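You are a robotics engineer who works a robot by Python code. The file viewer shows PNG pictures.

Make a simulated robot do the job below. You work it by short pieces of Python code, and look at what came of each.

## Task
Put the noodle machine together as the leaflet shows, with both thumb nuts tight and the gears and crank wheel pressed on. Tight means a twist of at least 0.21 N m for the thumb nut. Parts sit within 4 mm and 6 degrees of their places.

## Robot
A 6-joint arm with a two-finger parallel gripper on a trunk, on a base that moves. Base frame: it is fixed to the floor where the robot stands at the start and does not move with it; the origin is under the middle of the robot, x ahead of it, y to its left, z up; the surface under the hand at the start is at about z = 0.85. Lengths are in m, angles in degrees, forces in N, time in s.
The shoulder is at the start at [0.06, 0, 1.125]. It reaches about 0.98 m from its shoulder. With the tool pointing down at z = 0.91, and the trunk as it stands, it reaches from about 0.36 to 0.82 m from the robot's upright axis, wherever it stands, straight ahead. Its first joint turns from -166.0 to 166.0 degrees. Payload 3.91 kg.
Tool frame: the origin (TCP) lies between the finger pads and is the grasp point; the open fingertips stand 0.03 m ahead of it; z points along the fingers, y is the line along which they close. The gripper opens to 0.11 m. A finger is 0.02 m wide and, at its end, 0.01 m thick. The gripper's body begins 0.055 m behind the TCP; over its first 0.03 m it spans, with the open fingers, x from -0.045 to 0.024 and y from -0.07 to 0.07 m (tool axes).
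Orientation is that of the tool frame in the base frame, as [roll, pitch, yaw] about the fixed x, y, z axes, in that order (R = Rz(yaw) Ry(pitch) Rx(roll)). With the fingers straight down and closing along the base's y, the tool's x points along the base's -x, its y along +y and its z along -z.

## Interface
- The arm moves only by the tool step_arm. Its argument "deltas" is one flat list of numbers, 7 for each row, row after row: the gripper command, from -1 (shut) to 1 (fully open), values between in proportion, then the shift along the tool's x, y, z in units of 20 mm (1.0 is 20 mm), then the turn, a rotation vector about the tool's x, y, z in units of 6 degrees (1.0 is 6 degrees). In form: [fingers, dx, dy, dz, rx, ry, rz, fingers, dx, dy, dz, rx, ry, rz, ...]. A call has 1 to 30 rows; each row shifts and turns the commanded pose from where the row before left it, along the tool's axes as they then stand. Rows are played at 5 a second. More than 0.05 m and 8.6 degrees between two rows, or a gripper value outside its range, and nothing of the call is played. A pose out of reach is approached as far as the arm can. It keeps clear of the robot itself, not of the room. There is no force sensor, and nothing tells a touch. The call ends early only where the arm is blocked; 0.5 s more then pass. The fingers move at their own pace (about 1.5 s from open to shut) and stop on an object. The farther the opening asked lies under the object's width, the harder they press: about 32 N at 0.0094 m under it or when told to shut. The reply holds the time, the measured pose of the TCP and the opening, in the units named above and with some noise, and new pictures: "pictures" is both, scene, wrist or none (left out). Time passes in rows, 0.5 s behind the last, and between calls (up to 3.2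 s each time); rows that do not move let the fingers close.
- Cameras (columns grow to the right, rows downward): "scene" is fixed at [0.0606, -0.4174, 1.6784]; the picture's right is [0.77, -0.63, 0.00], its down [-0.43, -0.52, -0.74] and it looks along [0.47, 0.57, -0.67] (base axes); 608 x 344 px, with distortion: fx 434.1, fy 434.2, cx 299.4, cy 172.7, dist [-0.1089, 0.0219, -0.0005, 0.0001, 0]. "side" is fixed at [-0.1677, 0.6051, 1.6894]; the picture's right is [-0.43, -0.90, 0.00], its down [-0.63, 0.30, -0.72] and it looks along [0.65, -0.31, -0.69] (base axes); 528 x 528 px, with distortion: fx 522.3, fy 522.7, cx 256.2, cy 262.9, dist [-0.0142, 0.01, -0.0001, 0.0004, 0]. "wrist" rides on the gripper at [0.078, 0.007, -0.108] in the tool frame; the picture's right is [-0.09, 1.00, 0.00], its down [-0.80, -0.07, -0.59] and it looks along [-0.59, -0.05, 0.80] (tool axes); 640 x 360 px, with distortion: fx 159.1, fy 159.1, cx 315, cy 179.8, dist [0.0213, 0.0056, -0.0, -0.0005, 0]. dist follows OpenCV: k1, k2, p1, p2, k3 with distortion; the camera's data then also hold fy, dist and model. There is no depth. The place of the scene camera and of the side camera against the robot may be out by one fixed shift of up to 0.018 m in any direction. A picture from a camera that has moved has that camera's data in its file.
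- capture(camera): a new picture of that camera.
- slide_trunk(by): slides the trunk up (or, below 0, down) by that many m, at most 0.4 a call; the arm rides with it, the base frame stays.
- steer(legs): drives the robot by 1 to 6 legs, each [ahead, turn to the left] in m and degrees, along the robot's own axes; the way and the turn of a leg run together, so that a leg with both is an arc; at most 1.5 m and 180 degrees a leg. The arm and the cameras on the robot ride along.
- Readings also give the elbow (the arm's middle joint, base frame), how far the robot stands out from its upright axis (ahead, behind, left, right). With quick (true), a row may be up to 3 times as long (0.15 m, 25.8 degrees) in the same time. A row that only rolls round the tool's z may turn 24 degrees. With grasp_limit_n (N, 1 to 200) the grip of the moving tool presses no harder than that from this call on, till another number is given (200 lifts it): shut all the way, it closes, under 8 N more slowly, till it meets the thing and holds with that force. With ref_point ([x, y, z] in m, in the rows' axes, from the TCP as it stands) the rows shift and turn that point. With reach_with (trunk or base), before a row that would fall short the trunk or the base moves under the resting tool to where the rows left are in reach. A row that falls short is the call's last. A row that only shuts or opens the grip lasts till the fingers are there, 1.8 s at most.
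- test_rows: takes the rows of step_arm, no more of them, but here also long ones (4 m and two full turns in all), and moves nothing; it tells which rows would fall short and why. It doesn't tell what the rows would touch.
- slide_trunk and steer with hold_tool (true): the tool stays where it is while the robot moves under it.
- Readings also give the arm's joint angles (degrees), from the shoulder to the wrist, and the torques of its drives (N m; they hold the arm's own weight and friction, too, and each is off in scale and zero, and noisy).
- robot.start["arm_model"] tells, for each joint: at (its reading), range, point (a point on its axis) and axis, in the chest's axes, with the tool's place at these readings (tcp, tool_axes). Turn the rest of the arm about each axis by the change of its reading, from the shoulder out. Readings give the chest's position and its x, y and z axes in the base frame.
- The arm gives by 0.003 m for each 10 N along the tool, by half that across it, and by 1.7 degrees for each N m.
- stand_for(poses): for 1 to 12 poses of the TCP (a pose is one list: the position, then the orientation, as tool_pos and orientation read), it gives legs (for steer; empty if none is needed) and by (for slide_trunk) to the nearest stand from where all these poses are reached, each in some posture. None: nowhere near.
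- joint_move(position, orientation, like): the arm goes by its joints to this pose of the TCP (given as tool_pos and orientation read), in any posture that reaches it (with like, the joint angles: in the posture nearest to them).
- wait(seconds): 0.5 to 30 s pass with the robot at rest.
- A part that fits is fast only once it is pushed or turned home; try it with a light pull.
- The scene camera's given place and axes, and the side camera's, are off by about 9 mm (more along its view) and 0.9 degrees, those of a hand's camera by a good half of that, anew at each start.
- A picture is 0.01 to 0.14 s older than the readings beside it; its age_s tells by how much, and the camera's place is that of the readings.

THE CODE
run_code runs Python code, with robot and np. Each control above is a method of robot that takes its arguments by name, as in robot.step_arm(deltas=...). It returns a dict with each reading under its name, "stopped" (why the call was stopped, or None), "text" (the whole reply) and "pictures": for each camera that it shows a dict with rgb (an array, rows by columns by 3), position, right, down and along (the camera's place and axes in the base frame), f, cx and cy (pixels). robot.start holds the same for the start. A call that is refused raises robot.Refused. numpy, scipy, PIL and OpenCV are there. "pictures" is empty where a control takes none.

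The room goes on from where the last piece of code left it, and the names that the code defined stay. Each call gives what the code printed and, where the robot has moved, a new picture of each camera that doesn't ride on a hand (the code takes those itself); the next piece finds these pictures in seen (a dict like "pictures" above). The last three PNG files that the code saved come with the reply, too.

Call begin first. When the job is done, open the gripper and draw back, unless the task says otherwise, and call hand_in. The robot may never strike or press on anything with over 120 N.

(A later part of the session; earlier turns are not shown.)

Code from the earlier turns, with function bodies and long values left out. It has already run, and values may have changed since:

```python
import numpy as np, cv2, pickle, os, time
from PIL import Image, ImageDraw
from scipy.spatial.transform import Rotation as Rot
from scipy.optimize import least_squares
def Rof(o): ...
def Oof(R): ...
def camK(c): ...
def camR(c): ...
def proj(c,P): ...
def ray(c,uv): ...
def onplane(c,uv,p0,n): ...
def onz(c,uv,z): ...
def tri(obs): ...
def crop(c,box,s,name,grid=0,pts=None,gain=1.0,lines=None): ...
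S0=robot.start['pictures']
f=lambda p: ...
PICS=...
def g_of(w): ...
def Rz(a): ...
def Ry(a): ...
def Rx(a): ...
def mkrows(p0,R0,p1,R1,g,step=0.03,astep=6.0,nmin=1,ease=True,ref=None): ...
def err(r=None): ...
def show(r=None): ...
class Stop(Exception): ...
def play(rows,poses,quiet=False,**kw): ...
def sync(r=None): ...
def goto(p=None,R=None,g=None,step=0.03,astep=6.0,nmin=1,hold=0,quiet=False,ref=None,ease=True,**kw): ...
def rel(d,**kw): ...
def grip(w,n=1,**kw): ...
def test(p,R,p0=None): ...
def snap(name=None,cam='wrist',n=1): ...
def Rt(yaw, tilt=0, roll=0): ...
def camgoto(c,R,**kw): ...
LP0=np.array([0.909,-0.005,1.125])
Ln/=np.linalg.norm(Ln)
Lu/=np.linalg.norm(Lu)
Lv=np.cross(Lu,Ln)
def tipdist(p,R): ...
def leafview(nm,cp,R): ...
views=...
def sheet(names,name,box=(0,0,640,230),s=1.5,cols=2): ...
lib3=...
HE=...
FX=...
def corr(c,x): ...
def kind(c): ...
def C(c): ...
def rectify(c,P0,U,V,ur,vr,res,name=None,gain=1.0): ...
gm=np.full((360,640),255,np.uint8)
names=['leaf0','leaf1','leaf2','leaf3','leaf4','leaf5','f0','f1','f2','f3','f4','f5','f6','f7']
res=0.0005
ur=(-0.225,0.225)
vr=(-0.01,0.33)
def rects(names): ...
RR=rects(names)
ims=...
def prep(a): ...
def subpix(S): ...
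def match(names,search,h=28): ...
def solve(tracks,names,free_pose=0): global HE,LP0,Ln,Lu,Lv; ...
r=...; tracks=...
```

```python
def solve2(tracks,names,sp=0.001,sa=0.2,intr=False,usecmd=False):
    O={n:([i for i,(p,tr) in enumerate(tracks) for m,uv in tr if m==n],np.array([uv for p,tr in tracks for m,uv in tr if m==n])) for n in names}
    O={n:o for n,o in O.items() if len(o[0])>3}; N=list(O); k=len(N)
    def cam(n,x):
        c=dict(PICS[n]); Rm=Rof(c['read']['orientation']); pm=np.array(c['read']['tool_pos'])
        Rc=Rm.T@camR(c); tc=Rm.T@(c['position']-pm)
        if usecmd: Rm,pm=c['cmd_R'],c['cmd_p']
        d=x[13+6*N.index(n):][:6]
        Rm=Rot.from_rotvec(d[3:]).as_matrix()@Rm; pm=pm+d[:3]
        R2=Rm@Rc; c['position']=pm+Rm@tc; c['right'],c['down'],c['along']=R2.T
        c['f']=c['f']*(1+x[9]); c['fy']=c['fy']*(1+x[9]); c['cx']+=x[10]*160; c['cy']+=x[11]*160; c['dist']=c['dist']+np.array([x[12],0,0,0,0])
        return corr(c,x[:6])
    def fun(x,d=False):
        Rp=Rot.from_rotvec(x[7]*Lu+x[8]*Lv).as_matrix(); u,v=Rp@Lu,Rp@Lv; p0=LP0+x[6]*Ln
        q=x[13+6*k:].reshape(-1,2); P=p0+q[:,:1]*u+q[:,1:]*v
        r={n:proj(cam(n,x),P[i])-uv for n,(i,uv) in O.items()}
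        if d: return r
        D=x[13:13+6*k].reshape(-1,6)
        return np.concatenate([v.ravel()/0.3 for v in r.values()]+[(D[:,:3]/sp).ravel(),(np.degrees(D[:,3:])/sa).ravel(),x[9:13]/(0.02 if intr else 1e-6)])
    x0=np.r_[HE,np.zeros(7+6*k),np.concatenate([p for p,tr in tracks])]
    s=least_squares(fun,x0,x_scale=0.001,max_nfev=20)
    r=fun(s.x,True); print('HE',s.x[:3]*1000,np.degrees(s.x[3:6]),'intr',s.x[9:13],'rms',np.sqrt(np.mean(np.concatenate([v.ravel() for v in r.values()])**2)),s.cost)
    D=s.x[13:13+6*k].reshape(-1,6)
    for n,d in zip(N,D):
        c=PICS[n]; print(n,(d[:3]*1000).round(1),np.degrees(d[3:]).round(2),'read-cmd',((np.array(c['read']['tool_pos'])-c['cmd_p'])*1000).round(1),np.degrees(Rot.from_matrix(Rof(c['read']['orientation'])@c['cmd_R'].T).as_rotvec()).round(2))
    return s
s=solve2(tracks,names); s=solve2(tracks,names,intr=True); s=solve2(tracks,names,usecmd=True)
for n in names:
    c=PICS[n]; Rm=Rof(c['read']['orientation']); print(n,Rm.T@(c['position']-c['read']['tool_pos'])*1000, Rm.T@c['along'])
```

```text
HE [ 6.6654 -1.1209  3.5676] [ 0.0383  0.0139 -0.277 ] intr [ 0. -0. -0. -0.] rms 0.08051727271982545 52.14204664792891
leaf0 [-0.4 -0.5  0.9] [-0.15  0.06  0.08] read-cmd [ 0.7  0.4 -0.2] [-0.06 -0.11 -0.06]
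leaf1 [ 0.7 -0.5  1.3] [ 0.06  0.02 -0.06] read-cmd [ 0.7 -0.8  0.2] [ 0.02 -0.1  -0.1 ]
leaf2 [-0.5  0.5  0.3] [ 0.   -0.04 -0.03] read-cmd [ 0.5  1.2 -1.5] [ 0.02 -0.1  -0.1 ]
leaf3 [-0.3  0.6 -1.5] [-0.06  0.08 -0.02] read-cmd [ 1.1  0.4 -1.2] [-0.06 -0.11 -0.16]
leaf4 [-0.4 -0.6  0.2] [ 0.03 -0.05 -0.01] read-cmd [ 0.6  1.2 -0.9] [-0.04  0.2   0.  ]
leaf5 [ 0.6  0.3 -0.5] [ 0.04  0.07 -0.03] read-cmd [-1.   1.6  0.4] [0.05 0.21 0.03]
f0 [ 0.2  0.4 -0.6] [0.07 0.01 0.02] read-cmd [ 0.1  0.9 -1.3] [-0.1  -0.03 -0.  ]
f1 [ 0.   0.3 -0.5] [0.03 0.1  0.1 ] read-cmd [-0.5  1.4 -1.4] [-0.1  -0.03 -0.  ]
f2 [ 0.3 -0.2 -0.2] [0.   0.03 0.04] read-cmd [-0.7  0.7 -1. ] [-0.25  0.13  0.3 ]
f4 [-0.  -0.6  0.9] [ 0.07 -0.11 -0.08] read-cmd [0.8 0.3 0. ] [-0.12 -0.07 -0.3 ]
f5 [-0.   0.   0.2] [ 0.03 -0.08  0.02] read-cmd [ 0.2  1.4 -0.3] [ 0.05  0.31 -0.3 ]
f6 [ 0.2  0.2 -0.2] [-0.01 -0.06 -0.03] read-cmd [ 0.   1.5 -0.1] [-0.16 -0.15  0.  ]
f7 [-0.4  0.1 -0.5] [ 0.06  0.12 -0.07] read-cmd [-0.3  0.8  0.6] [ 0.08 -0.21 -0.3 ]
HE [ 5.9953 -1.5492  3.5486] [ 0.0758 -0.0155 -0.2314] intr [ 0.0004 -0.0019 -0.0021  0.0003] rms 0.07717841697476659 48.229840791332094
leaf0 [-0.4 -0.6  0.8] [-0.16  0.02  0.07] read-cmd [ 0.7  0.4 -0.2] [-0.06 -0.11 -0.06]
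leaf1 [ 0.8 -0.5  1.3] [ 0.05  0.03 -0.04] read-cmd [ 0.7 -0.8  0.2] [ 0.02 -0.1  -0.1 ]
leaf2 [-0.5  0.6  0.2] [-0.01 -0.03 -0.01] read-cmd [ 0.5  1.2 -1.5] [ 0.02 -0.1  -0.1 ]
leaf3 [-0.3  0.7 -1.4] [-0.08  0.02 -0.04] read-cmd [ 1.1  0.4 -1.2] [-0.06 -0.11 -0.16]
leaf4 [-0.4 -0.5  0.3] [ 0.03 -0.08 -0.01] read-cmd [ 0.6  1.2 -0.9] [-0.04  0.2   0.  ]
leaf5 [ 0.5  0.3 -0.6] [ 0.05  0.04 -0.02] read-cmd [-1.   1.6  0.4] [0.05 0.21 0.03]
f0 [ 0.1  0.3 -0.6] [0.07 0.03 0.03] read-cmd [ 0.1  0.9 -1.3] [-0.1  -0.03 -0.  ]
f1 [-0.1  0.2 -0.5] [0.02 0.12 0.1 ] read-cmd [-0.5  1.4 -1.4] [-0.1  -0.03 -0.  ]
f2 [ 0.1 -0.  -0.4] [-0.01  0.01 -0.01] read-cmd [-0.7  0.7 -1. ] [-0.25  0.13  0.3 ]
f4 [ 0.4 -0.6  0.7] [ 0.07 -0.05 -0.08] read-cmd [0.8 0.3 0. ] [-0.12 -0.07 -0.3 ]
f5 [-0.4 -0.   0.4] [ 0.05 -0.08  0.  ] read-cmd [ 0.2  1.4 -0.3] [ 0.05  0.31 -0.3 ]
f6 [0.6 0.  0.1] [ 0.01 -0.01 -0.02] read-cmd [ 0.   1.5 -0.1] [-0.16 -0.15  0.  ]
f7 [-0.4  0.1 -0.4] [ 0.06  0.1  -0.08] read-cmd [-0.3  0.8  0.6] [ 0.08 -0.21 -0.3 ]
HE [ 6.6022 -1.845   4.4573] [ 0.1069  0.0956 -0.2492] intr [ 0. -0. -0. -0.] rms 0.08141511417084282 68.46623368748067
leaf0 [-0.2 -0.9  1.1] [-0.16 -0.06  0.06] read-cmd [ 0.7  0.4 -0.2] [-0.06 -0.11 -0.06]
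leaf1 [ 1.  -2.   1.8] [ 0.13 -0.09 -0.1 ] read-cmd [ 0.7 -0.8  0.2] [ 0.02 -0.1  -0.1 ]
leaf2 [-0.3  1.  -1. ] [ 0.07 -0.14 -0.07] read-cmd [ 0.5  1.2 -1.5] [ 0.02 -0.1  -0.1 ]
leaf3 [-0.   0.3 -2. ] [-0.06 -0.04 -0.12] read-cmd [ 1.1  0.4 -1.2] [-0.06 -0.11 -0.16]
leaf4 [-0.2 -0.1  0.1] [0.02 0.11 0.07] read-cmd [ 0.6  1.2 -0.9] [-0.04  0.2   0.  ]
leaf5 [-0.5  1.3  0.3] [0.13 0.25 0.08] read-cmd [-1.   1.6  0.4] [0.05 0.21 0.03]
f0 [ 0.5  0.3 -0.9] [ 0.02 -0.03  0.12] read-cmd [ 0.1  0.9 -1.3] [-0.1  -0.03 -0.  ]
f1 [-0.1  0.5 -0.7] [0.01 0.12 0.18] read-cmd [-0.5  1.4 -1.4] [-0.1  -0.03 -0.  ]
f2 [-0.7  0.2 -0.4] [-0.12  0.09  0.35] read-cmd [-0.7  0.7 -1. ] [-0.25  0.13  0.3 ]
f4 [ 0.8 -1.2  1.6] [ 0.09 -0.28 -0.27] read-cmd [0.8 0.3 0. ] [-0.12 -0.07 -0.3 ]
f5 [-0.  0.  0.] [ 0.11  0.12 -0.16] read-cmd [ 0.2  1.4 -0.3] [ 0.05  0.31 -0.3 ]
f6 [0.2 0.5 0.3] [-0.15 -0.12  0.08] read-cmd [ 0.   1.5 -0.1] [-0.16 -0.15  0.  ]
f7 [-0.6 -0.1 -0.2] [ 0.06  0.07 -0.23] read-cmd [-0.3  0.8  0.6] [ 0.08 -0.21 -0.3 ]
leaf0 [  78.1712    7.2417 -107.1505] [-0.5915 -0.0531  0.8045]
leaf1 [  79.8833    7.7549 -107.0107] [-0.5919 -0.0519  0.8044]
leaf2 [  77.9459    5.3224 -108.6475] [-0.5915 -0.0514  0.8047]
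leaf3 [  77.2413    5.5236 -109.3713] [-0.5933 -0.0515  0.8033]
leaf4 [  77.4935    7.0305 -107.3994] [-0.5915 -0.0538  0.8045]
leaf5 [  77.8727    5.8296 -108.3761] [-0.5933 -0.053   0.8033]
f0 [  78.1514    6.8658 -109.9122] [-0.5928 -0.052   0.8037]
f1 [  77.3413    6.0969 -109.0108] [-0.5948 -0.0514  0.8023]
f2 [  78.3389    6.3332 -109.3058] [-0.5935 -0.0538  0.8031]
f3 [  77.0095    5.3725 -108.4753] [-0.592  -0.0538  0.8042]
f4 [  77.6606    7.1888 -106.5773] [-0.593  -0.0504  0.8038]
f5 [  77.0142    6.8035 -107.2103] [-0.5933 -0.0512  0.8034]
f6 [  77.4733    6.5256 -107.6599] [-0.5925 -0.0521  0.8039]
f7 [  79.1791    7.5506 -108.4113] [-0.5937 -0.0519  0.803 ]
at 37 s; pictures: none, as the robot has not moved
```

```python
tcs=[];Rcs=[]
for n in names:
    c=PICS[n]; Rm=Rof(c['read']['orientation']); tcs.append(Rm.T@(c['position']-c['read']['tool_pos'])); Rcs.append(Rm.T@camR(c))
TC0=np.mean(tcs,0); RC0=Rot.from_matrix(Rcs).mean().as_matrix(); print(TC0,RC0)
def toolpose(c,w):
    # w: weights of reading, camera data, command
    Ps=[np.array(c['read']['tool_pos']),None,c['cmd_p']]; Rs=[Rof(c['read']['orientation']),camR(c)@RC0.T,c['cmd_R']]
    R=Rs[0]@Rot.from_rotvec(sum(wi*Rot.from_matrix(Rs[0].T@Ri).as_rotvec() for wi,Ri in zip(w[3:],Rs))).as_matrix()
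    Ps[1]=c['position']-R@TC0
    return sum(wi*p for wi,p in zip(w[:3],Ps)),R
def solve3(tracks,names,w=None,show_=True):
    O={n:([i for i,(p,tr) in enumerate(tracks) for m,uv in tr if m==n],np.array([uv for p,tr in tracks for m,uv in tr if m==n])) for n in names}
    O={n:o for n,o in O.items() if len(o[0])>3}
    def fun(x,d=False):
        ww=w if w is not None else [1-x[9]-x[10],x[9],x[10],1-x[11]-x[12],x[11],x[12]]
        Rp=Rot.from_rotvec(x[7]*Lu+x[8]*Lv).as_matrix(); u,v=Rp@Lu,Rp@Lv; p0=LP0+x[6]*Ln
        q=x[13:].reshape(-1,2); P=p0+q[:,:1]*u+q[:,1:]*v; r={}
        for n,(i,uv) in O.items():
            c=dict(PICS[n]); p,R=toolpose(c,ww); c['position']=p+R@TC0; c['right'],c['down'],c['along']=(R@RC0).T
            r[n]=proj(corr(c,x[:6]),P[i])-uv
        if d: return r
        return np.concatenate([v.ravel() for v in r.values()]+[x[9:13]*0.01])
    x0=np.r_[HE,np.zeros(7),np.concatenate([p for p,tr in tracks])]
    s=least_squares(fun,x0,x_scale='jac',max_nfev=20)
    print(w,'HE',s.x[:3]*1000,np.degrees(s.x[3:6]),'w',s.x[9:13],'rms',np.sqrt(np.mean(s.fun**2)))
    if show_:
        for n,v in fun(s.x,True).items(): print(n,len(v),v.mean(0).round(2),v.std(0).round(2))
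    return s
s1=solve3(tracks,names,[1,0,0,1,0,0]); s=solve3(tracks,names,[0,0,1,0,0,1],False); s2=solve3(tracks,names)
```

```text
[ 0.0779  0.0065 -0.1082] [[-0.0882 -0.8006 -0.5927]
 [ 0.9961 -0.0711 -0.0522]
 [-0.0003 -0.595   0.8037]]
[1, 0, 0, 1, 0, 0] HE [5.9294 0.4465 2.1277] [ 0.0862  0.0575 -0.1699] w [ 0. -0.  0.  0.] rms 0.44685941900787934
leaf0 68 [0.18 0.04] [0.15 0.18]
leaf1 51 [ 0.56 -0.48] [0.2  0.26]
leaf2 57 [0.04 0.35] [0.62 0.22]
leaf3 59 [0.   0.45] [0.18 0.2 ]
leaf4 79 [-0.15 -0.25] [0.19 0.15]
leaf5 80 [-0.52  0.24] [0.31 0.31]
f0 32 [0.51 0.14] [0.25 0.22]
f1 13 [0.48 0.37] [0.14 0.26]
f2 36 [-0.71 -0.27] [0.53 0.29]
f4 60 [ 0.68 -0.25] [0.18 0.25]
f5 34 [0.33 0.01] [0.18 0.24]
f6 44 [-0.27 -0.05] [0.18 0.15]
f7 8 [-0.71 -0.44] [0.24 0.1 ]
[0, 0, 1, 0, 0, 1] HE [ 7.7498 -2.026   3.9937] [ 0.0446 -0.0108 -0.3518] w [ 0.  0.  0. -0.] rms 0.552433630331352
None HE [ 6.5545 -0.5891  2.9066] [ 0.0631  0.0265 -0.2365] w [0.1182 0.3806 0.4001 0.2065] rms 0.21678059302287944
leaf0 68 [-0.05  0.13] [0.14 0.19]
leaf1 51 [-0.15 -0.01] [0.28 0.14]
leaf2 57 [0.2  0.01] [0.27 0.12]
leaf3 59 [-0.15 -0.02] [0.09 0.14]
leaf4 79 [ 0.06 -0.2 ] [0.15 0.12]
leaf5 80 [0.01 0.19] [0.12 0.11]
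f0 32 [0.42 0.14] [0.17 0.17]
f1 13 [0.42 0.12] [0.14 0.27]
f2 36 [-0.15  0.07] [0.15 0.16]
f4 60 [ 0.08 -0.22] [0.11 0.16]
f5 34 [0.14 0.04] [0.12 0.17]
f6 44 [-0.03 -0.04] [0.11 0.15]
f7 8 [-0.49  0.03] [0.17 0.11]
at 37 s; pictures: none, as the robot has not moved
```

```python
HE=np.r_[0.0066,-0.0008,0.0031,np.radians([0.055,0.02,-0.25])]
lib4=r'''
WTS=[0.45,0.2,0.35,0.4,0.35,0.25]
def toolpose(c,w=None):
    w=w or c.get('wts') or WTS
    Ps=[np.array(c['read']['tool_pos']),None,c['cmd_p']]; Rs=[Rof(c['read']['orientation']),camR(c)@RC0.T,c['cmd_R']]
    R=Rs[0]@Rot.from_rotvec(sum(wi*Rot.from_matrix(Rs[0].T@Ri).as_rotvec() for wi,Ri in zip(w[3:],Rs))).as_matrix()
    Ps[1]=c['position']-R@TC0
    p=sum(wi*p for wi,p in zip(w[:3],Ps))
    if 'adj' in c: p=p+c['adj'][:3]; R=Rot.from_rotvec(c['adj'][3:]).as_matrix()@R
    return p,R
def camat(c,p,R,he=None):
    d=dict(c); d['position']=p+R@TC0; d['right'],d['down'],d['along']=(R@RC0).T
    return corr(d,HE if he is None else he)
def C(c):
    if isinstance(c,str): c=PICS[c]
    k=kind(c)
    if k!='wrist': return corr(c,FX[k])
    return camat(c,*toolpose(c))
def CT(c):
    if isinstance(c,str): c=PICS[c]
    return camat(c,np.zeros(3),np.eye(3))
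'''
open('lib4.py','w').write(lib4); exec(lib4)
crop(PICS['f1'],(215,0,395,185),7,'a.png',grid=10,gain=1.4)
crop(PICS['f6'],(220,10,410,175),7,'b.png',grid=10,gain=1.4)
crop(PICS['f2'],(220,0,410,170),7,'c.png',grid=10,gain=1.4);
```

```text
at 37 s; pictures: a.png, b.png, c.png
```

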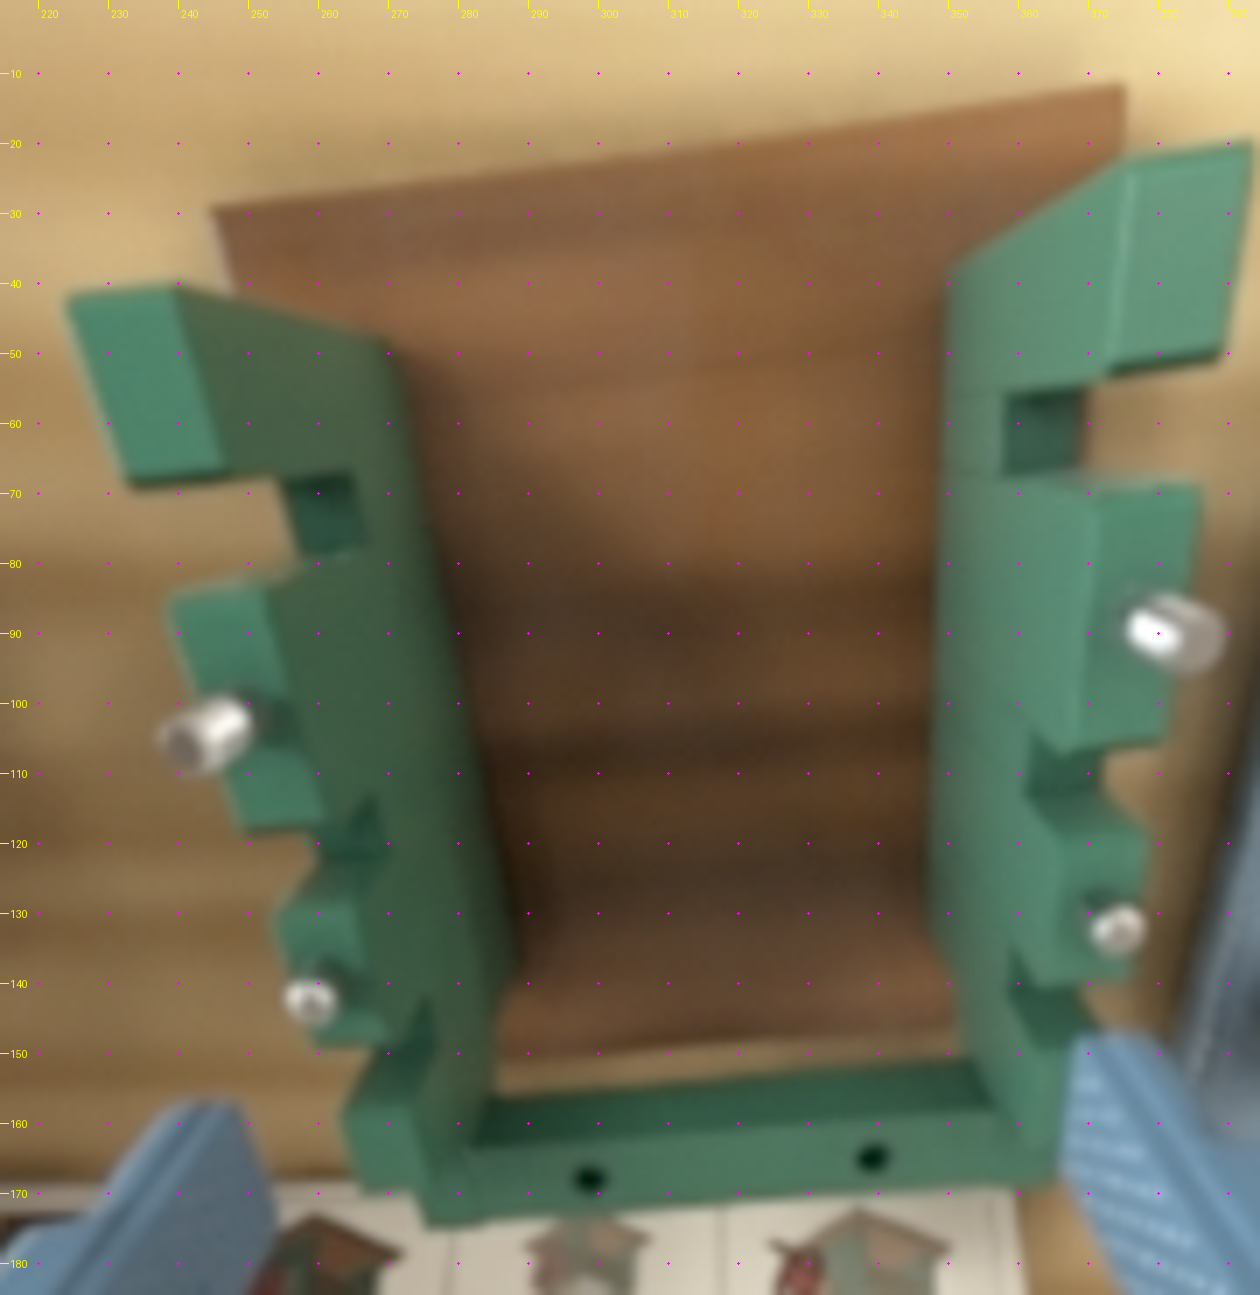

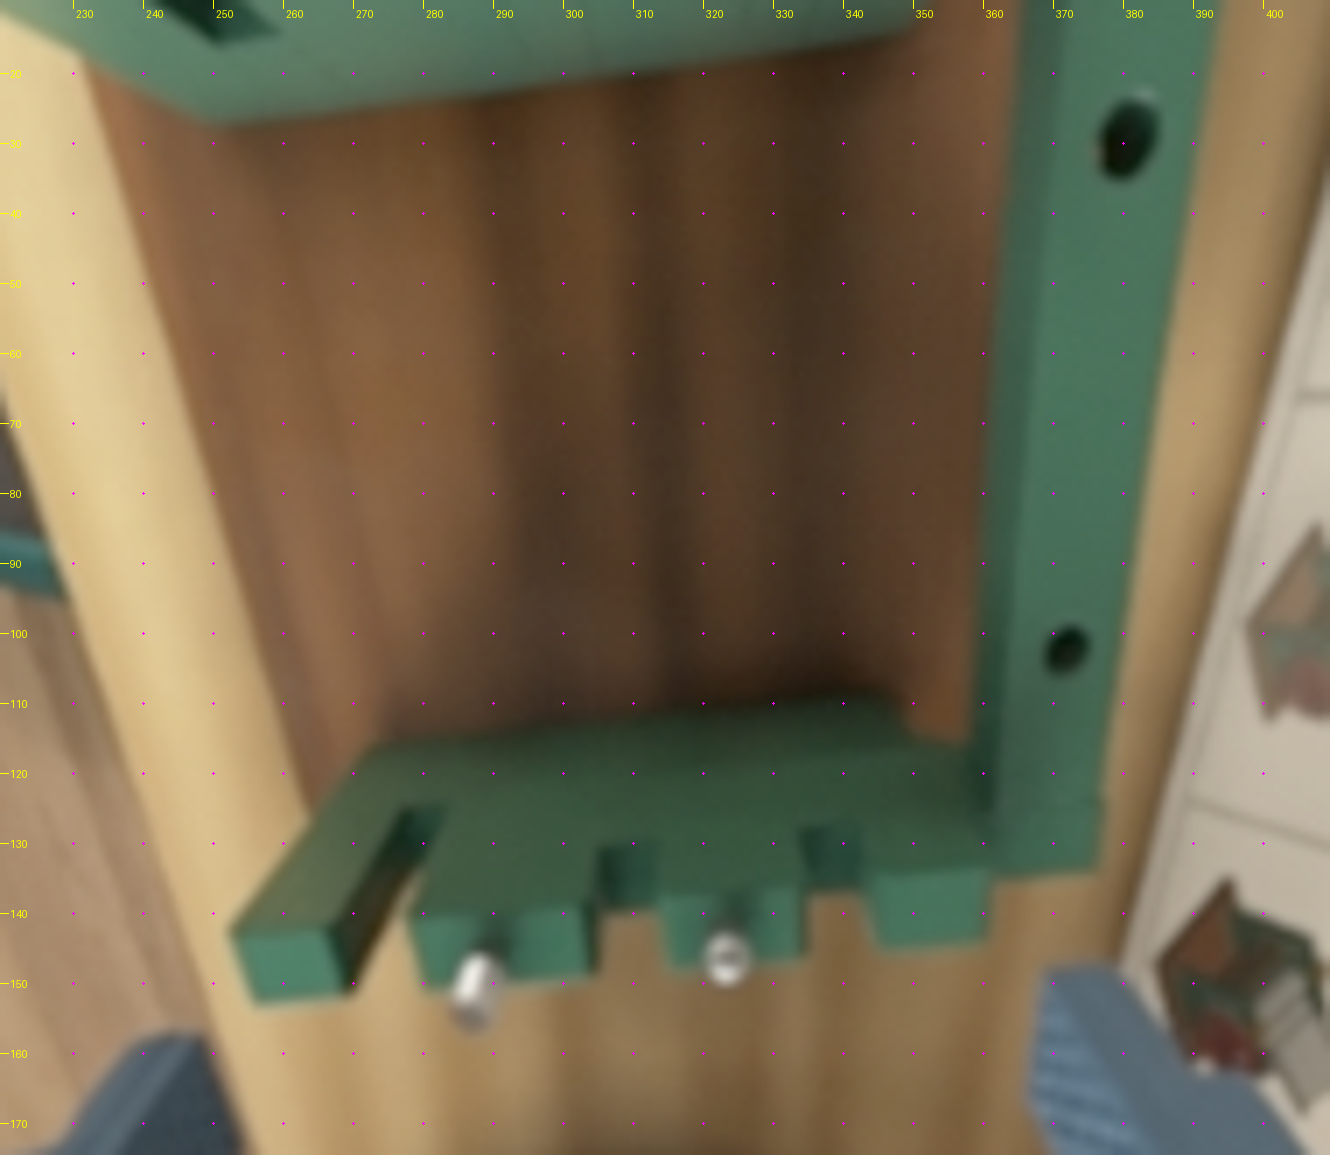

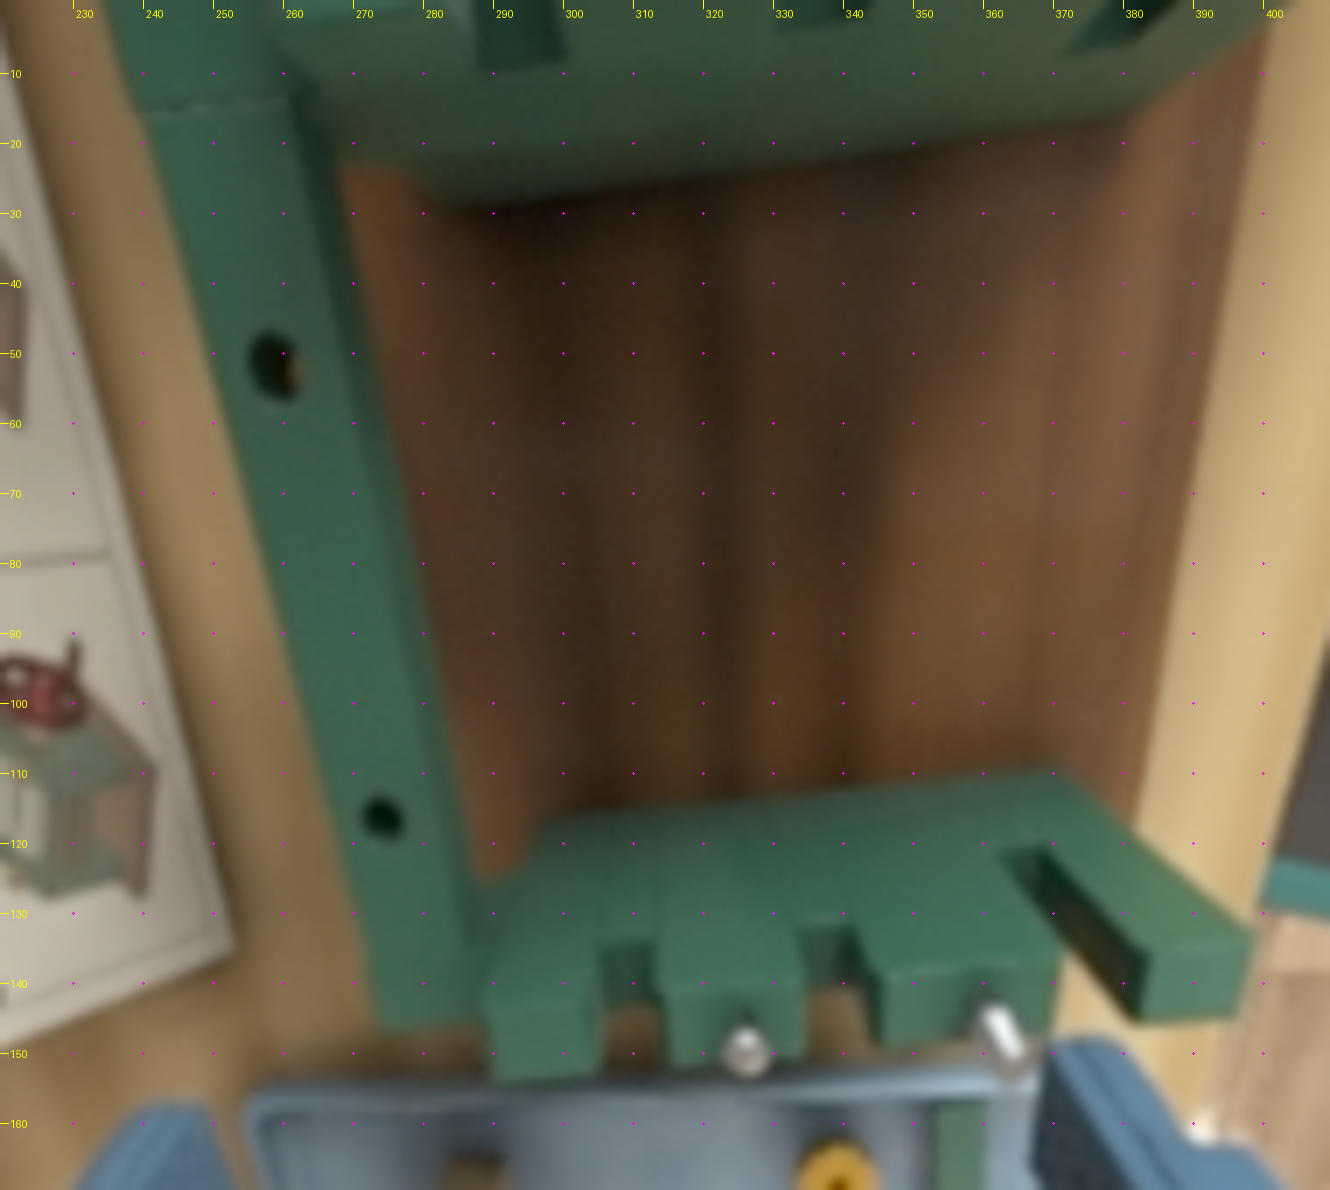

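```python
def px(o,s,X): return np.array(o)+np.array(X)/s-0.5
a=lambda *X:(C('f1'),px((215,0),7,X)); b=lambda *X:(C('f6'),px((220,10),7,X)); cc=lambda *X:(C('f2'),px((220,0),7,X))
T={'Rfi':[a(178,285),b(231,932)],'Rfo':[a(66,296),b(255,1006)],'Lfi':[a(1130,160),cc(1253,935)],'Lfo':[a(1252,141),cc(1235,1015)],
'Rstud':[a(183,748),b(474,1013)],'Lstud':[a(1195,640),cc(1010,1063)],'Rpin':[a(311,1007),b(727,964)],'Lpin':[a(1121,935),cc(746,1058)],
'holeR':[a(589,1179),b(1067,650),cc(275,366)],'holeL':[a(873,1157),b(1128,141),cc(382,818)],
'Rs1f':[a(353,473),b(407,808)],'Rs1b':[a(367,546),b(446,805)],'Ls1f':[a(1004,394),cc(1045,847)],'Ls1b':[a(1002,477),cc(1002,851)],
'Rs2f':[a(375,795),b(600,848)],'Rs2b':[a(389,850),b(656,843)],'Ls2f':[a(1031,732),cc(855,926)],'Ls2b':[a(1026,795),cc(798,930)],
'Rs3f':[a(428,997),b(802,830)],'Rs3b':[a(436,1042),b(860,825)],'Ls3f':[a(1012,946),cc(654,941)],'Ls3b':[a(1009,993),cc(598,945)]}
PT={k:tri(v) for k,v in T.items()}
d=(PT['Lstud'][0]-PT['Rstud'][0])+(PT['Lpin'][0]-PT['Rpin'][0]); yaw=np.degrees(np.arctan2(-d[0],d[1])); O=(PT['Lstud'][0]+PT['Rstud'][0])/2; O[2]=0
print(yaw,O)
for k,(P,e) in PT.items(): print(k,P,(Rz(-yaw)@(P-O)*1000).round(1),e)
```

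```text
17.46392513007543 [0.5539 0.0086 0.    ]
Rfi [ 0.5244 -0.069   1.0065] [ -51.5  -65.2 1006.5] [array([-0.1,  0. ]), array([-0. , -0.1])]
Rfo [ 0.5291 -0.0839  1.0076] [ -51.4  -80.8 1007.6] [array([-0.3,  0.1]), array([-0.1, -0.2])]
Lfi [0.4851 0.0548 1.0064] [ -51.8   64.7 1006.4] [array([0.1, 0. ]), array([ 0., -0.])]
Lfo [0.4805 0.0697 1.0071] [ -51.7   80.3 1007.1] [array([0.4, 0.1]), array([ 0.1, -0.3])]
Rstud [ 0.5758 -0.0605  1.0371] [   0.1  -72.6 1037.1] [array([ 0.6, -0.2]), array([0.1, 0.5])]
Lstud [0.532  0.0778 1.0353] [  -0.1   72.6 1035.3] [array([-0.1, -0. ]), array([-0. ,  0.1])]
Rpin [ 0.6188 -0.0459  1.0264] [  45.5  -71.5 1026.4] [array([-0.1,  0. ]), array([-0. , -0.1])]
Lpin [0.576  0.091  1.0252] [  45.8   71.9 1025.2] [array([0.2, 0.1]), array([ 0. , -0.2])]
holeR [0.6744 0.0095 0.9791] [115.2 -35.3 979.1] [array([0.4, 0. ]), array([-0.1,  0.2]), array([-0.1, -0.5])]
holeL [0.6533 0.0765 0.9791] [115.2  34.9 979.1] [array([0.3, 0.1]), array([-0. ,  0.2]), array([ 0. , -0.3])]
Rs1f [ 0.5456 -0.0618  0.9382] [-29.1 -64.7 938.2] [array([ 0., -0.]), array([0., 0.])]
Rs1b [ 0.5561 -0.0564  0.9468] [-17.4 -62.7 946.8] [array([ 0.3, -0.1]), array([0.1, 0.2])]
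Ls1f [0.5068 0.0602 0.9451] [-29.4  63.3 945.1] [array([0.3, 0.1]), array([ 0.1, -0.3])]
Ls1b [0.5188 0.0623 0.9523] [-17.4  61.7 952.3] [array([-0.2, -0. ]), array([-0. ,  0.1])]
Rs2f [ 0.5931 -0.0457  0.9823] [ 21.  -63.6 982.3] [array([ 0., -0.]), array([0., 0.])]
Rs2b [ 0.6046 -0.0436  0.9781] [ 32.7 -65.  978.1] [array([-0.,  0.]), array([-0., -0.])]
Ls2f [0.5545 0.0751 0.9861] [ 20.5  63.3 986.1] [array([0.1, 0. ]), array([ 0. , -0.1])]
Ls2b [0.5655 0.0791 0.9842] [ 32.2  63.7 984.2] [array([0.1, 0. ]), array([ 0. , -0.1])]
Rs3f [ 0.6338 -0.0332  0.9813] [ 63.6 -63.9 981.3] [array([-0.1,  0. ]), array([-0. , -0.1])]
Rs3b [ 0.6466 -0.0313  0.9765] [ 76.4 -65.9 976.5] [array([ 0.1, -0. ]), array([0. , 0.1])]
Ls3f [0.5946 0.088  0.9838] [ 62.6  63.4 983.8] [array([0.1, 0. ]), array([ 0. , -0.1])]
Ls3b [0.606  0.0927 0.98  ] [ 74.9  64.6 980. ] [array([0.2, 0.1]), array([ 0. , -0.2])]
at 37 s; pictures: none, as the robot has not moved
```

```python
lib5=r'''
from scipy.ndimage import map_coordinates
def box_edges(lo,hi):
    E=[]
    for ax in range(3):
        o=[i for i in range(3) if i!=ax]
        for a in (lo,hi):
            for b in (lo,hi):
                p=np.zeros(3);q=np.zeros(3); p[o[0]]=q[o[0]]=a[o[0]]; p[o[1]]=q[o[1]]=b[o[1]]; p[ax]=lo[ax]; q[ax]=hi[ax]; E.append((p,q))
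    return E
def hidden(o,P,boxes,eps=0.4):
    h=np.zeros(len(P),bool); D=P-o
    with np.errstate(divide='ignore',invalid='ignore'):
        for lo,hi in boxes:
            t1=(np.array(lo)+eps-o)/D; t2=(np.array(hi)-eps-o)/D
            tn=np.minimum(t1,t2).max(1); tf=np.maximum(t1,t2).min(1)
            h|=(tn<tf)&(tn<1)&(tf>0)
    return h
def seg(p,q,n,m=0.18):
    p=np.array(p,float);q=np.array(q,float); t=np.linspace(m,1-m,n)[:,None]
    return p+t*(q-p), np.tile((q-p)/np.linalg.norm(q-p),(n,1))
def circ(c,r,a,b,n=16,rng=(0,360)):
    t=np.radians(np.linspace(rng[0],rng[1],n,endpoint=False))[:,None]; a=np.array(a,float); b=np.array(b,float)
    return np.array(c)+r*(np.cos(t)*a+np.sin(t)*b), -np.sin(t)*a+np.cos(t)*b
def cat(L): return np.vstack([l[0] for l in L]),np.vstack([l[1] for l in L])
def findedge(img,uv,nrm,W=2.0,thr=5.0):
    ts=np.arange(-W-0.75,W+0.76,0.25); tan=np.stack([-nrm[:,1],nrm[:,0]],1); acc=0
    for o in (-0.7,0,0.7):
        Q=uv[:,None,:]+ts[None,:,None]*nrm[:,None,:]+o*tan[:,None,:]
        acc=acc+np.stack([map_coordinates(img[...,k],[Q[...,1],Q[...,0]],order=3,mode='nearest',prefilter=False) for k in range(3)],-1)/3
    G=np.linalg.norm(acc[:,4:]-acc[:,:-4],axis=2); tt=ts[2:-2]
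    i=G.argmax(1); ok=(i>0)&(i<G.shape[1]-1); i=np.clip(i,1,G.shape[1]-2); k=np.arange(len(i))
    a,b,c=G[k,i-1],G[k,i],G[k,i+1]; d=0.5*(a-c)/np.minimum(a-2*b+c,-1e-9)
    ok&=b>thr
    return tt[i]+np.clip(d,-1,1)*0.25,ok,b
def edgefit(model,par,free,views,iters=(3,2,1.5),adj=True,sp=0.4,sa=0.08,prior=None,he=False,thr=5.0,verbose=True,tool=False,fs=1.0):
    """model(par,campos)->(P world m,T world,vis). par dict; returns dict"""
    global HE
    par=dict(par); cs=[PICS[v] if isinstance(v,str) else v for v in views]
    base=[]
    for c in cs:
        d={k:v for k,v in c.items() if k!='adj'}
        base.append(((np.zeros(3),np.eye(3)) if tool else toolpose(d)) if kind(c)=='wrist' else None)
    imgs=[c['rgb'].astype(np.float32) for c in cs]; nf=len(free); nv=len(cs) if adj and not tool else 0
    x=np.r_[[par[k] for k in free],np.zeros(6*nv+(6 if he else 0))]
    def cams(x):
        h=HE+np.r_[x[-6:-3]/1000,np.radians(x[-3:])] if he else HE; out=[]
        for i,c in enumerate(cs):
            d=x[nf+6*i:nf+6*i+6] if nv else np.zeros(6)
            if base[i] is None: out.append(corr(c,FX[kind(c)]+np.r_[d[:3]/1000,np.radians(d[3:])])); continue
            p,R=base[i]; out.append(camat(c,p+d[:3]/1000,Rot.from_rotvec(np.radians(d[3:])).as_matrix()@R,h))
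        return out
    def P_(x): return {**par,**dict(zip(free,x[:nf]))}
    for W in iters:
        obs=[]
        for c,img,c0 in zip(cams(x),imgs,cs):
            P,T,vis=model(P_(x),c['position'],True)
            front=(P-c['position'])@c['along']>0.02
            uv=proj(c,P); t=proj(c,P+T*1e-4)-uv; t/=np.linalg.norm(t,axis=1,keepdims=True)+1e-12; n=np.stack([-t[:,1],t[:,0]],1)
            H,Wd=img.shape[:2]; ok=vis&front&(uv[:,0]>4)&(uv[:,0]<Wd-5)&(uv[:,1]>4)&(uv[:,1]<H-5)
            mk=c0.get('mask',gm if kind(c0)=='wrist' else None)
            if mk is not None: ok[ok]=mk[uv[ok,1].round().astype(int),uv[ok,0].round().astype(int)]>0
            idx=np.where(ok)[0]
            if len(idx)==0: obs.append((idx,np.zeros((0,2)),np.zeros((0,2)),np.zeros(0))); continue
            d,g,b=findedge(img,uv[idx],n[idx],W,thr); idx=idx[g]
            obs.append((idx,uv[idx]+n[idx]*d[g,None],n[idx],np.minimum(1,b[g]/(3*thr))))
        def fun(x,split=False):
            r=[]; pp=P_(x); cm=cams(x); Pc=None
            for c,(idx,e,n,w) in zip(cm,obs):
                if Pc is None or getattr(model,'viewdep',False): Pc=model(pp,c['position'],False)[0]
                r.append(((proj(c,Pc[idx])-e)*n).sum(1)*w/0.5 if len(idx) else np.zeros(0))
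            if split: return r
            r=np.concatenate(r); r=np.sign(r)*fs*np.sqrt(np.log1p((r/fs)**2)); ex=[]
            for i in range(nv):
                d=x[nf+6*i:nf+6*i+6]; k=1 if base[i] is not None else 25
                ex+= [d[:3]/(sp*k),d[3:]/(sa*k)]
            if he: ex+=[x[-6:-3]/1.0,x[-3:]/0.15]
            if prior: ex.append([(pp[k]-m)/s for k,(m,s) in prior.items()])
            return np.concatenate([r]+ex)
        s=least_squares(fun,x,max_nfev=12,diff_step=None); x=s.x
    r=fun(x,True); out=P_(x)
    try: sd_=np.sqrt(np.diag(np.linalg.inv(s.jac.T@s.jac)))
    except Exception: sd_=np.zeros(len(x))
    if verbose:
        print(' '.join('%s=%.2f(%.2f)'%(k,out[k],e) for k,e in zip(free,sd_)))
        print('n',[len(a) for a in r],'med px',[round(float(np.median(np.abs(a))*0.5),2) if len(a) else None for a in r])
        if nv and verbose>1: print(x[nf:nf+6*nv].reshape(-1,6).round(2))
        if he: print('dHE',x[-6:],sd_[-6:])
    out['_cams']=cams(x); out['_x']=x; out['_adj']=x[nf:nf+6*nv].reshape(-1,6); out['_obs']=obs
    return out
def overlay(model,par,c,s=5,name=None,gain=1.4,box=None,pad=12):
    P,T,vis=model(par,c['position'],True); vis=vis&((P-c['position'])@c['along']>0.02); uv=proj(c,P[vis]); H,W=c['rgb'].shape[:2]
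    if box is None: box=(max(0,uv[:,0].min()-pad),max(0,uv[:,1].min()-pad),min(W,uv[:,0].max()+pad),min(H,uv[:,1].max()+pad))
    box=[int(b) for b in box]; im=crop(c,box,s,None,gain=gain); d=ImageDraw.Draw(im)
    for p in uv:
        X,Y=(p[0]-box[0]+.5)*s,(p[1]-box[1]+.5)*s; d.ellipse([X-1.2,Y-1.2,X+1.2,Y+1.2],fill=(255,0,255))
    if name: im.save(name)
    return im
def tile(ims,name,cols=2):
    ims=[Image.fromarray(i) if isinstance(i,np.ndarray) else i for i in ims]
    w=max(i.width for i in ims); h=max(i.height for i in ims); rows=-(-len(ims)//cols); o=Image.new('RGB',(w*cols,h*rows))
    for k,i in enumerate(ims): o.paste(i,((k%cols)*w,(k//cols)*h))
    o.save(name)
def frame_geo(p):
    E=[];B=[]; zt=p['zt']; w=p['w']/2; S=[p['s1'],p['s2'],p['s3']]; F=[p['z1'],p['z2'],p['z2']]
    us=[(p['u0'],S[0]-w),(S[0]+w,S[1]-w),(S[1]+w,S[2]-w),(S[2]+w,p['u1'])]
    for sg in (1,-1):
        vi,vo=sg*p['vi'],sg*p['vo']; lo,hi=min(vi,vo),max(vi,vo)
        for k,(a,b) in enumerate(us):
            B.append(((a,lo,p['zb']),(b,hi,zt)))
            for v in (vi,vo): E.append(seg((a,v,zt),(b,v,zt),5))
            for u in (a,b): E.append(seg((u,vi,zt),(u,vo,zt),3,0.28))
        for s,f in zip(S,F):
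            B.append(((s-w-1,lo,p['zb']),(s+w+1,hi,f)))
            for v in (vi,vo):
                E.append(seg((s-w,v,f),(s+w,v,f),2,0.35))
                for u in (s-w,s+w): E.append(seg((u,v,f),(u,v,zt),3 if f>960 else 6,0.25))
        for v in (vi,vo): E.append(seg((p['u0'],v,p['zb']),(p['u0'],v,zt),8))
        for u,h in ((0,29),(46,19)): B.append(((u-5,sg*72.5-5,zt),(u+5,sg*72.5+5,zt+h)))
        E.append(circ((p['uh'],sg*p['vh'],p['zc']),p['rh'],(1,0,0),(0,1,0),10))
        E.append(seg((p['b0'],sg*p['bv'],p['zb']),(p['b0']+190,sg*p['bv'],p['zb']),12,0.05))
    for u in (p['c0'],p['c1']): E.append(seg((u,-62,p['zc']),(u,62,p['zc']),12,0.05))
    E.append(seg((p['b0'],-p['bv'],p['zb']),(p['b0'],p['bv'],p['zb']),12,0.05))
    B.append(((p['c0'],-p['vo'],p['zc']-25),(p['c1'],p['vo'],p['zc'])))
    for sg in (1,-1): B.append(((p['u1']-1,min(sg*p['vi'],sg*p['vo']),p['zc']-40),(p['c1'],max(sg*p['vi'],sg*p['vo']),p['zc'])))
    return cat(E),B
EXTRA=[]
def frame_model(p,o,needvis):
    (P,T),B=frame_geo(p); R=Rz(p['yaw']); t=np.array([p['x'],p['y'],p.get('dz',0)])
    vis=~hidden(R.T@(o*1000-t),P,B+EXTRA) if needvis else None
    return (P@R.T+t)/1000,T@R.T,vis
'''
open('lib5.py','w').write(lib5); exec(lib5)
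FP=dict(x=553.9,y=8.6,dz=0,yaw=17.46,u0=-51.6,u1=101,s1=-23.5,s2=26.5,s3=69,w=11.5,zt=1007,z1=943,z2=980,zb=872,vi=65,vo=80.5,uh=115.2,vh=35,zc=979,rh=4,c0=103,c1=127,b0=-72,bv=98)
tile([overlay(frame_model,FP,C(n),4) for n in ['f1','f4','f3','f5']],'a.png')
```

```text
at 37 s; pictures: a.png
```

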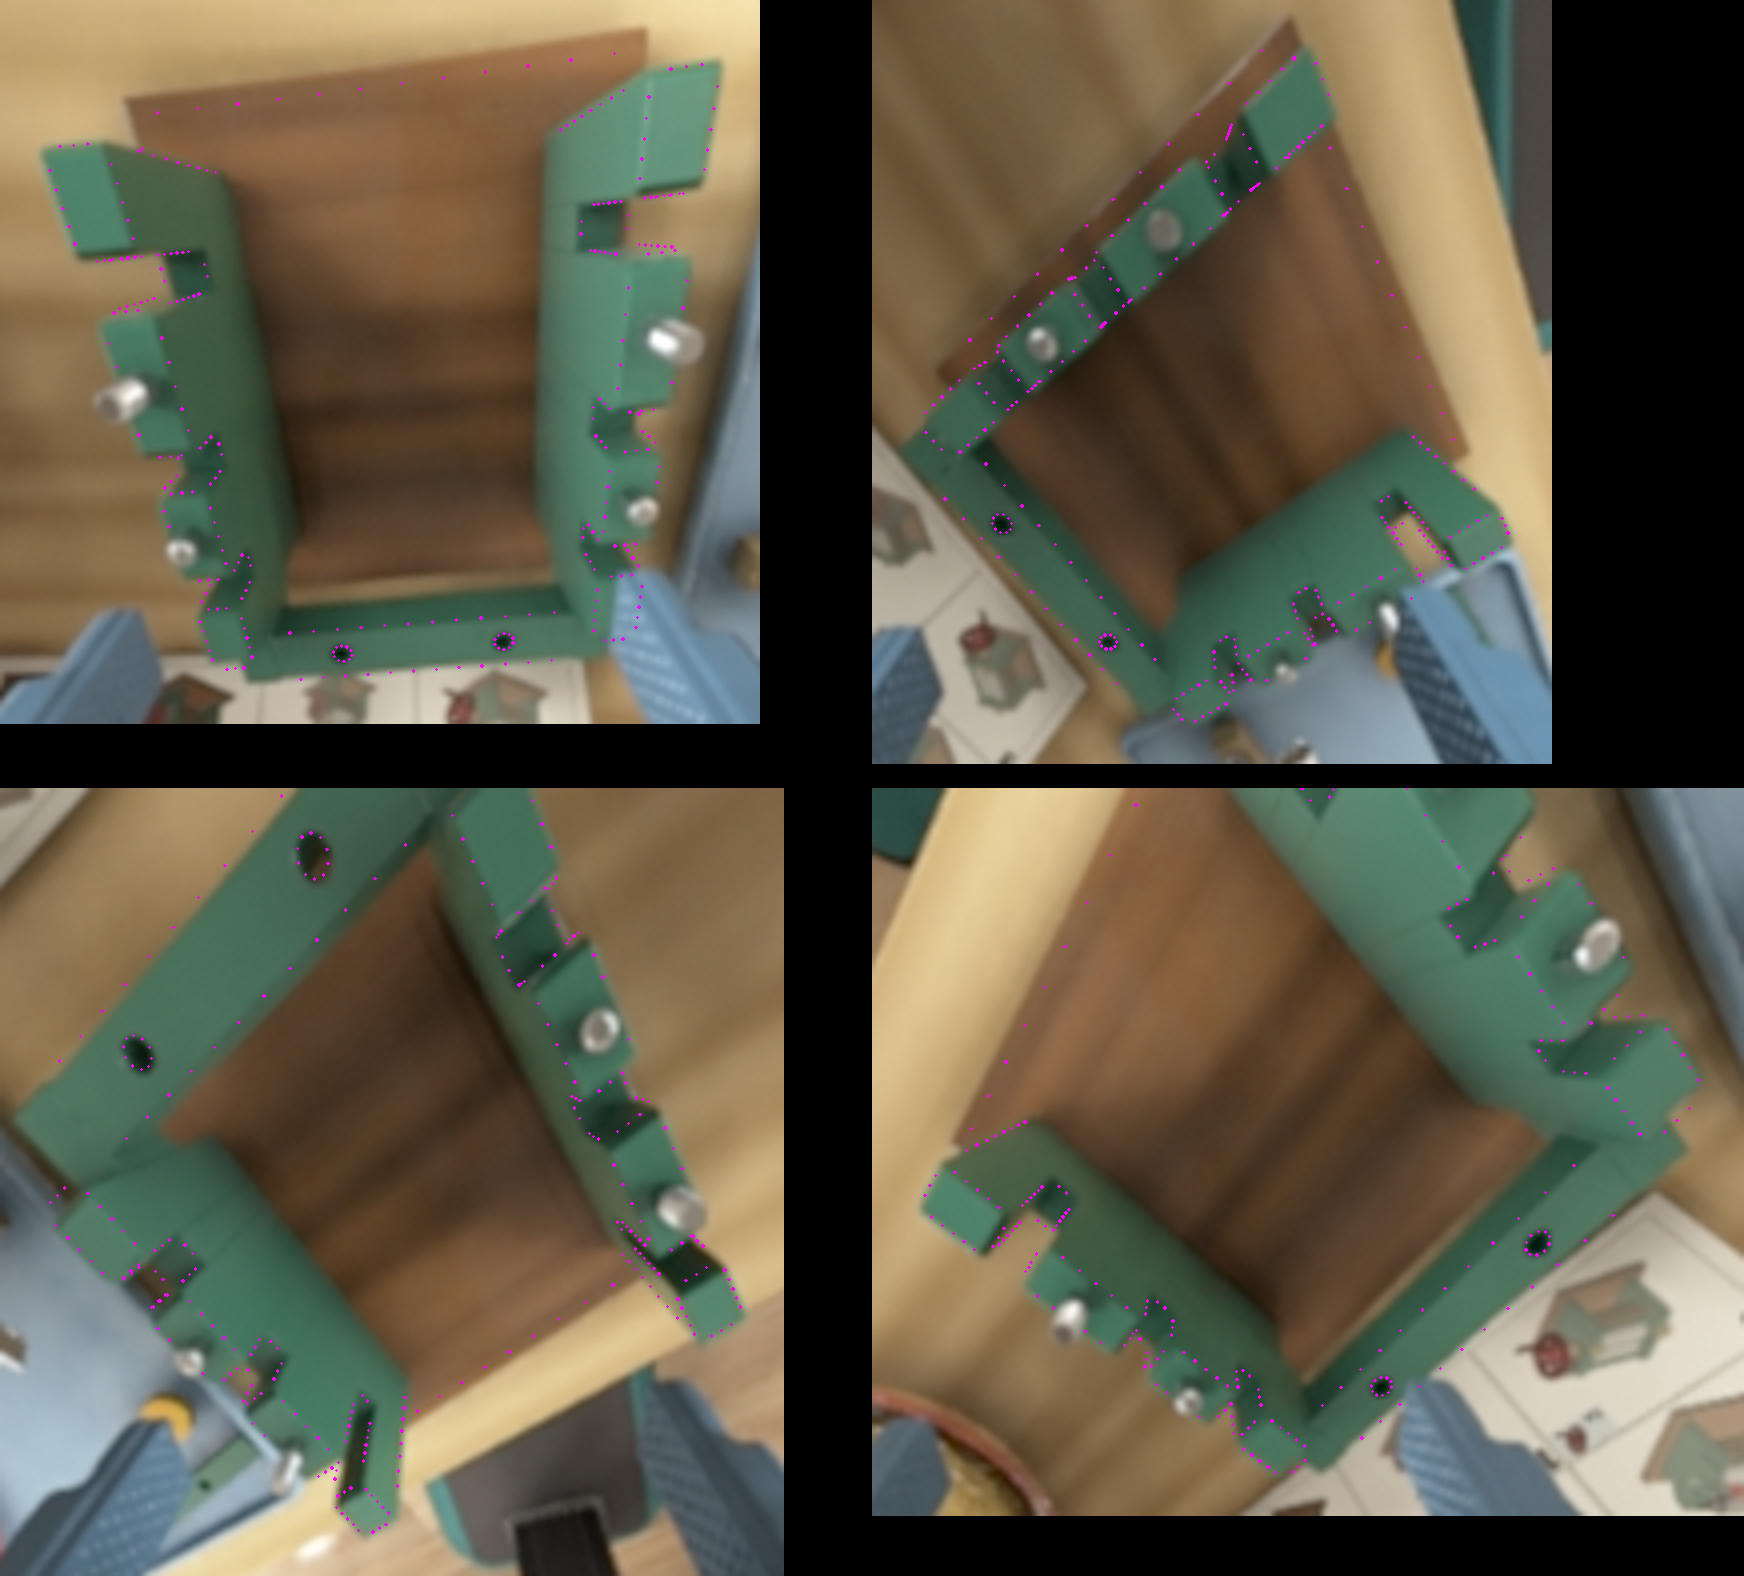

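```python
lib5=lib5.replace("for u in (a,b): E.append(seg((u,vi,zt),(u,vo,zt),3,0.28))","for u in (a+(p['ch'] if k else 0),b-(p['ch'] if k<3 else 0)): E.append(seg((u,vi,zt),(u,vo,zt),3,0.28))").replace("B.append(((a,lo,p['zb']),(b,hi,zt)))","B.append(((a,lo,p['zb']),(b,hi,zt-3))); B.append(((a+(p['ch'] if k else 0),lo,p['zb']),(b-(p['ch'] if k<3 else 0),hi,zt)))")
open('lib5.py','w').write(lib5); exec(lib5)
FP.update(ch=1.5,b0=-78,bv=100,c0=105,c1=125,u1=100)
fv=['f%d'%i for i in range(8)]
t0=time.time()
F1=edgefit(frame_model,FP,['x','y','yaw','u0','u1','s2','s3','w','ch','zt','z1','z2','zb','vi','vo','uh','vh','zc','rh','c0','c1','b0','bv'],fv,he=True,verbose=2)
print(time.time()-t0)
tile([overlay(frame_model,F1,F1['_cams'][i],4) for i in [1,4,3,7]],'a.png')
```

```text
x=553.92(0.36) y=8.47(0.19) yaw=17.55(0.14) u0=-51.76(0.19) u1=96.86(0.71) s2=26.59(0.29) s3=68.60(0.53) w=12.76(0.11) ch=1.06(0.08) zt=1011.07(1.56) z1=940.70(1.97) z2=980.40(1.71) zb=874.27(2.57) vi=64.28(0.37) vo=79.47(0.45) uh=115.18(0.82) vh=35.13(0.23) zc=979.67(1.78) rh=4.01(0.07) c0=104.11(0.75) c1=125.90(0.88) b0=-76.79(0.47) bv=98.10(0.67)
n [171, 256, 162, 248, 261, 201, 177, 233] med px [0.21, 0.19, 0.14, 0.19, 0.2, 0.16, 0.16, 0.15]
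[[-0.28  0.13  0.06  0.01 -0.    0.07]
 [-0.15  0.18 -0.03 -0.   -0.05  0.04]
 [ 0.1  -0.17 -0.02 -0.03  0.    0.03]
 [ 0.21  0.42 -0.07 -0.01  0.01 -0.03]
 [ 0.09  0.04 -0.18 -0.05  0.02 -0.03]
 [-0.12 -0.15  0.16 -0.01 -0.01  0.  ]
 [ 0.23 -0.18  0.28 -0.01 -0.03 -0.04]
 [-0.07 -0.26 -0.2  -0.01  0.03 -0.04]]
dHE [-0.4399 -0.6102 -0.444  -0.1282  0.0386  0.0621] [0.2635 0.6543 0.8296 0.0613 0.0915 0.1153]
7.471829652786255
at 37 s; pictures: a.png
```

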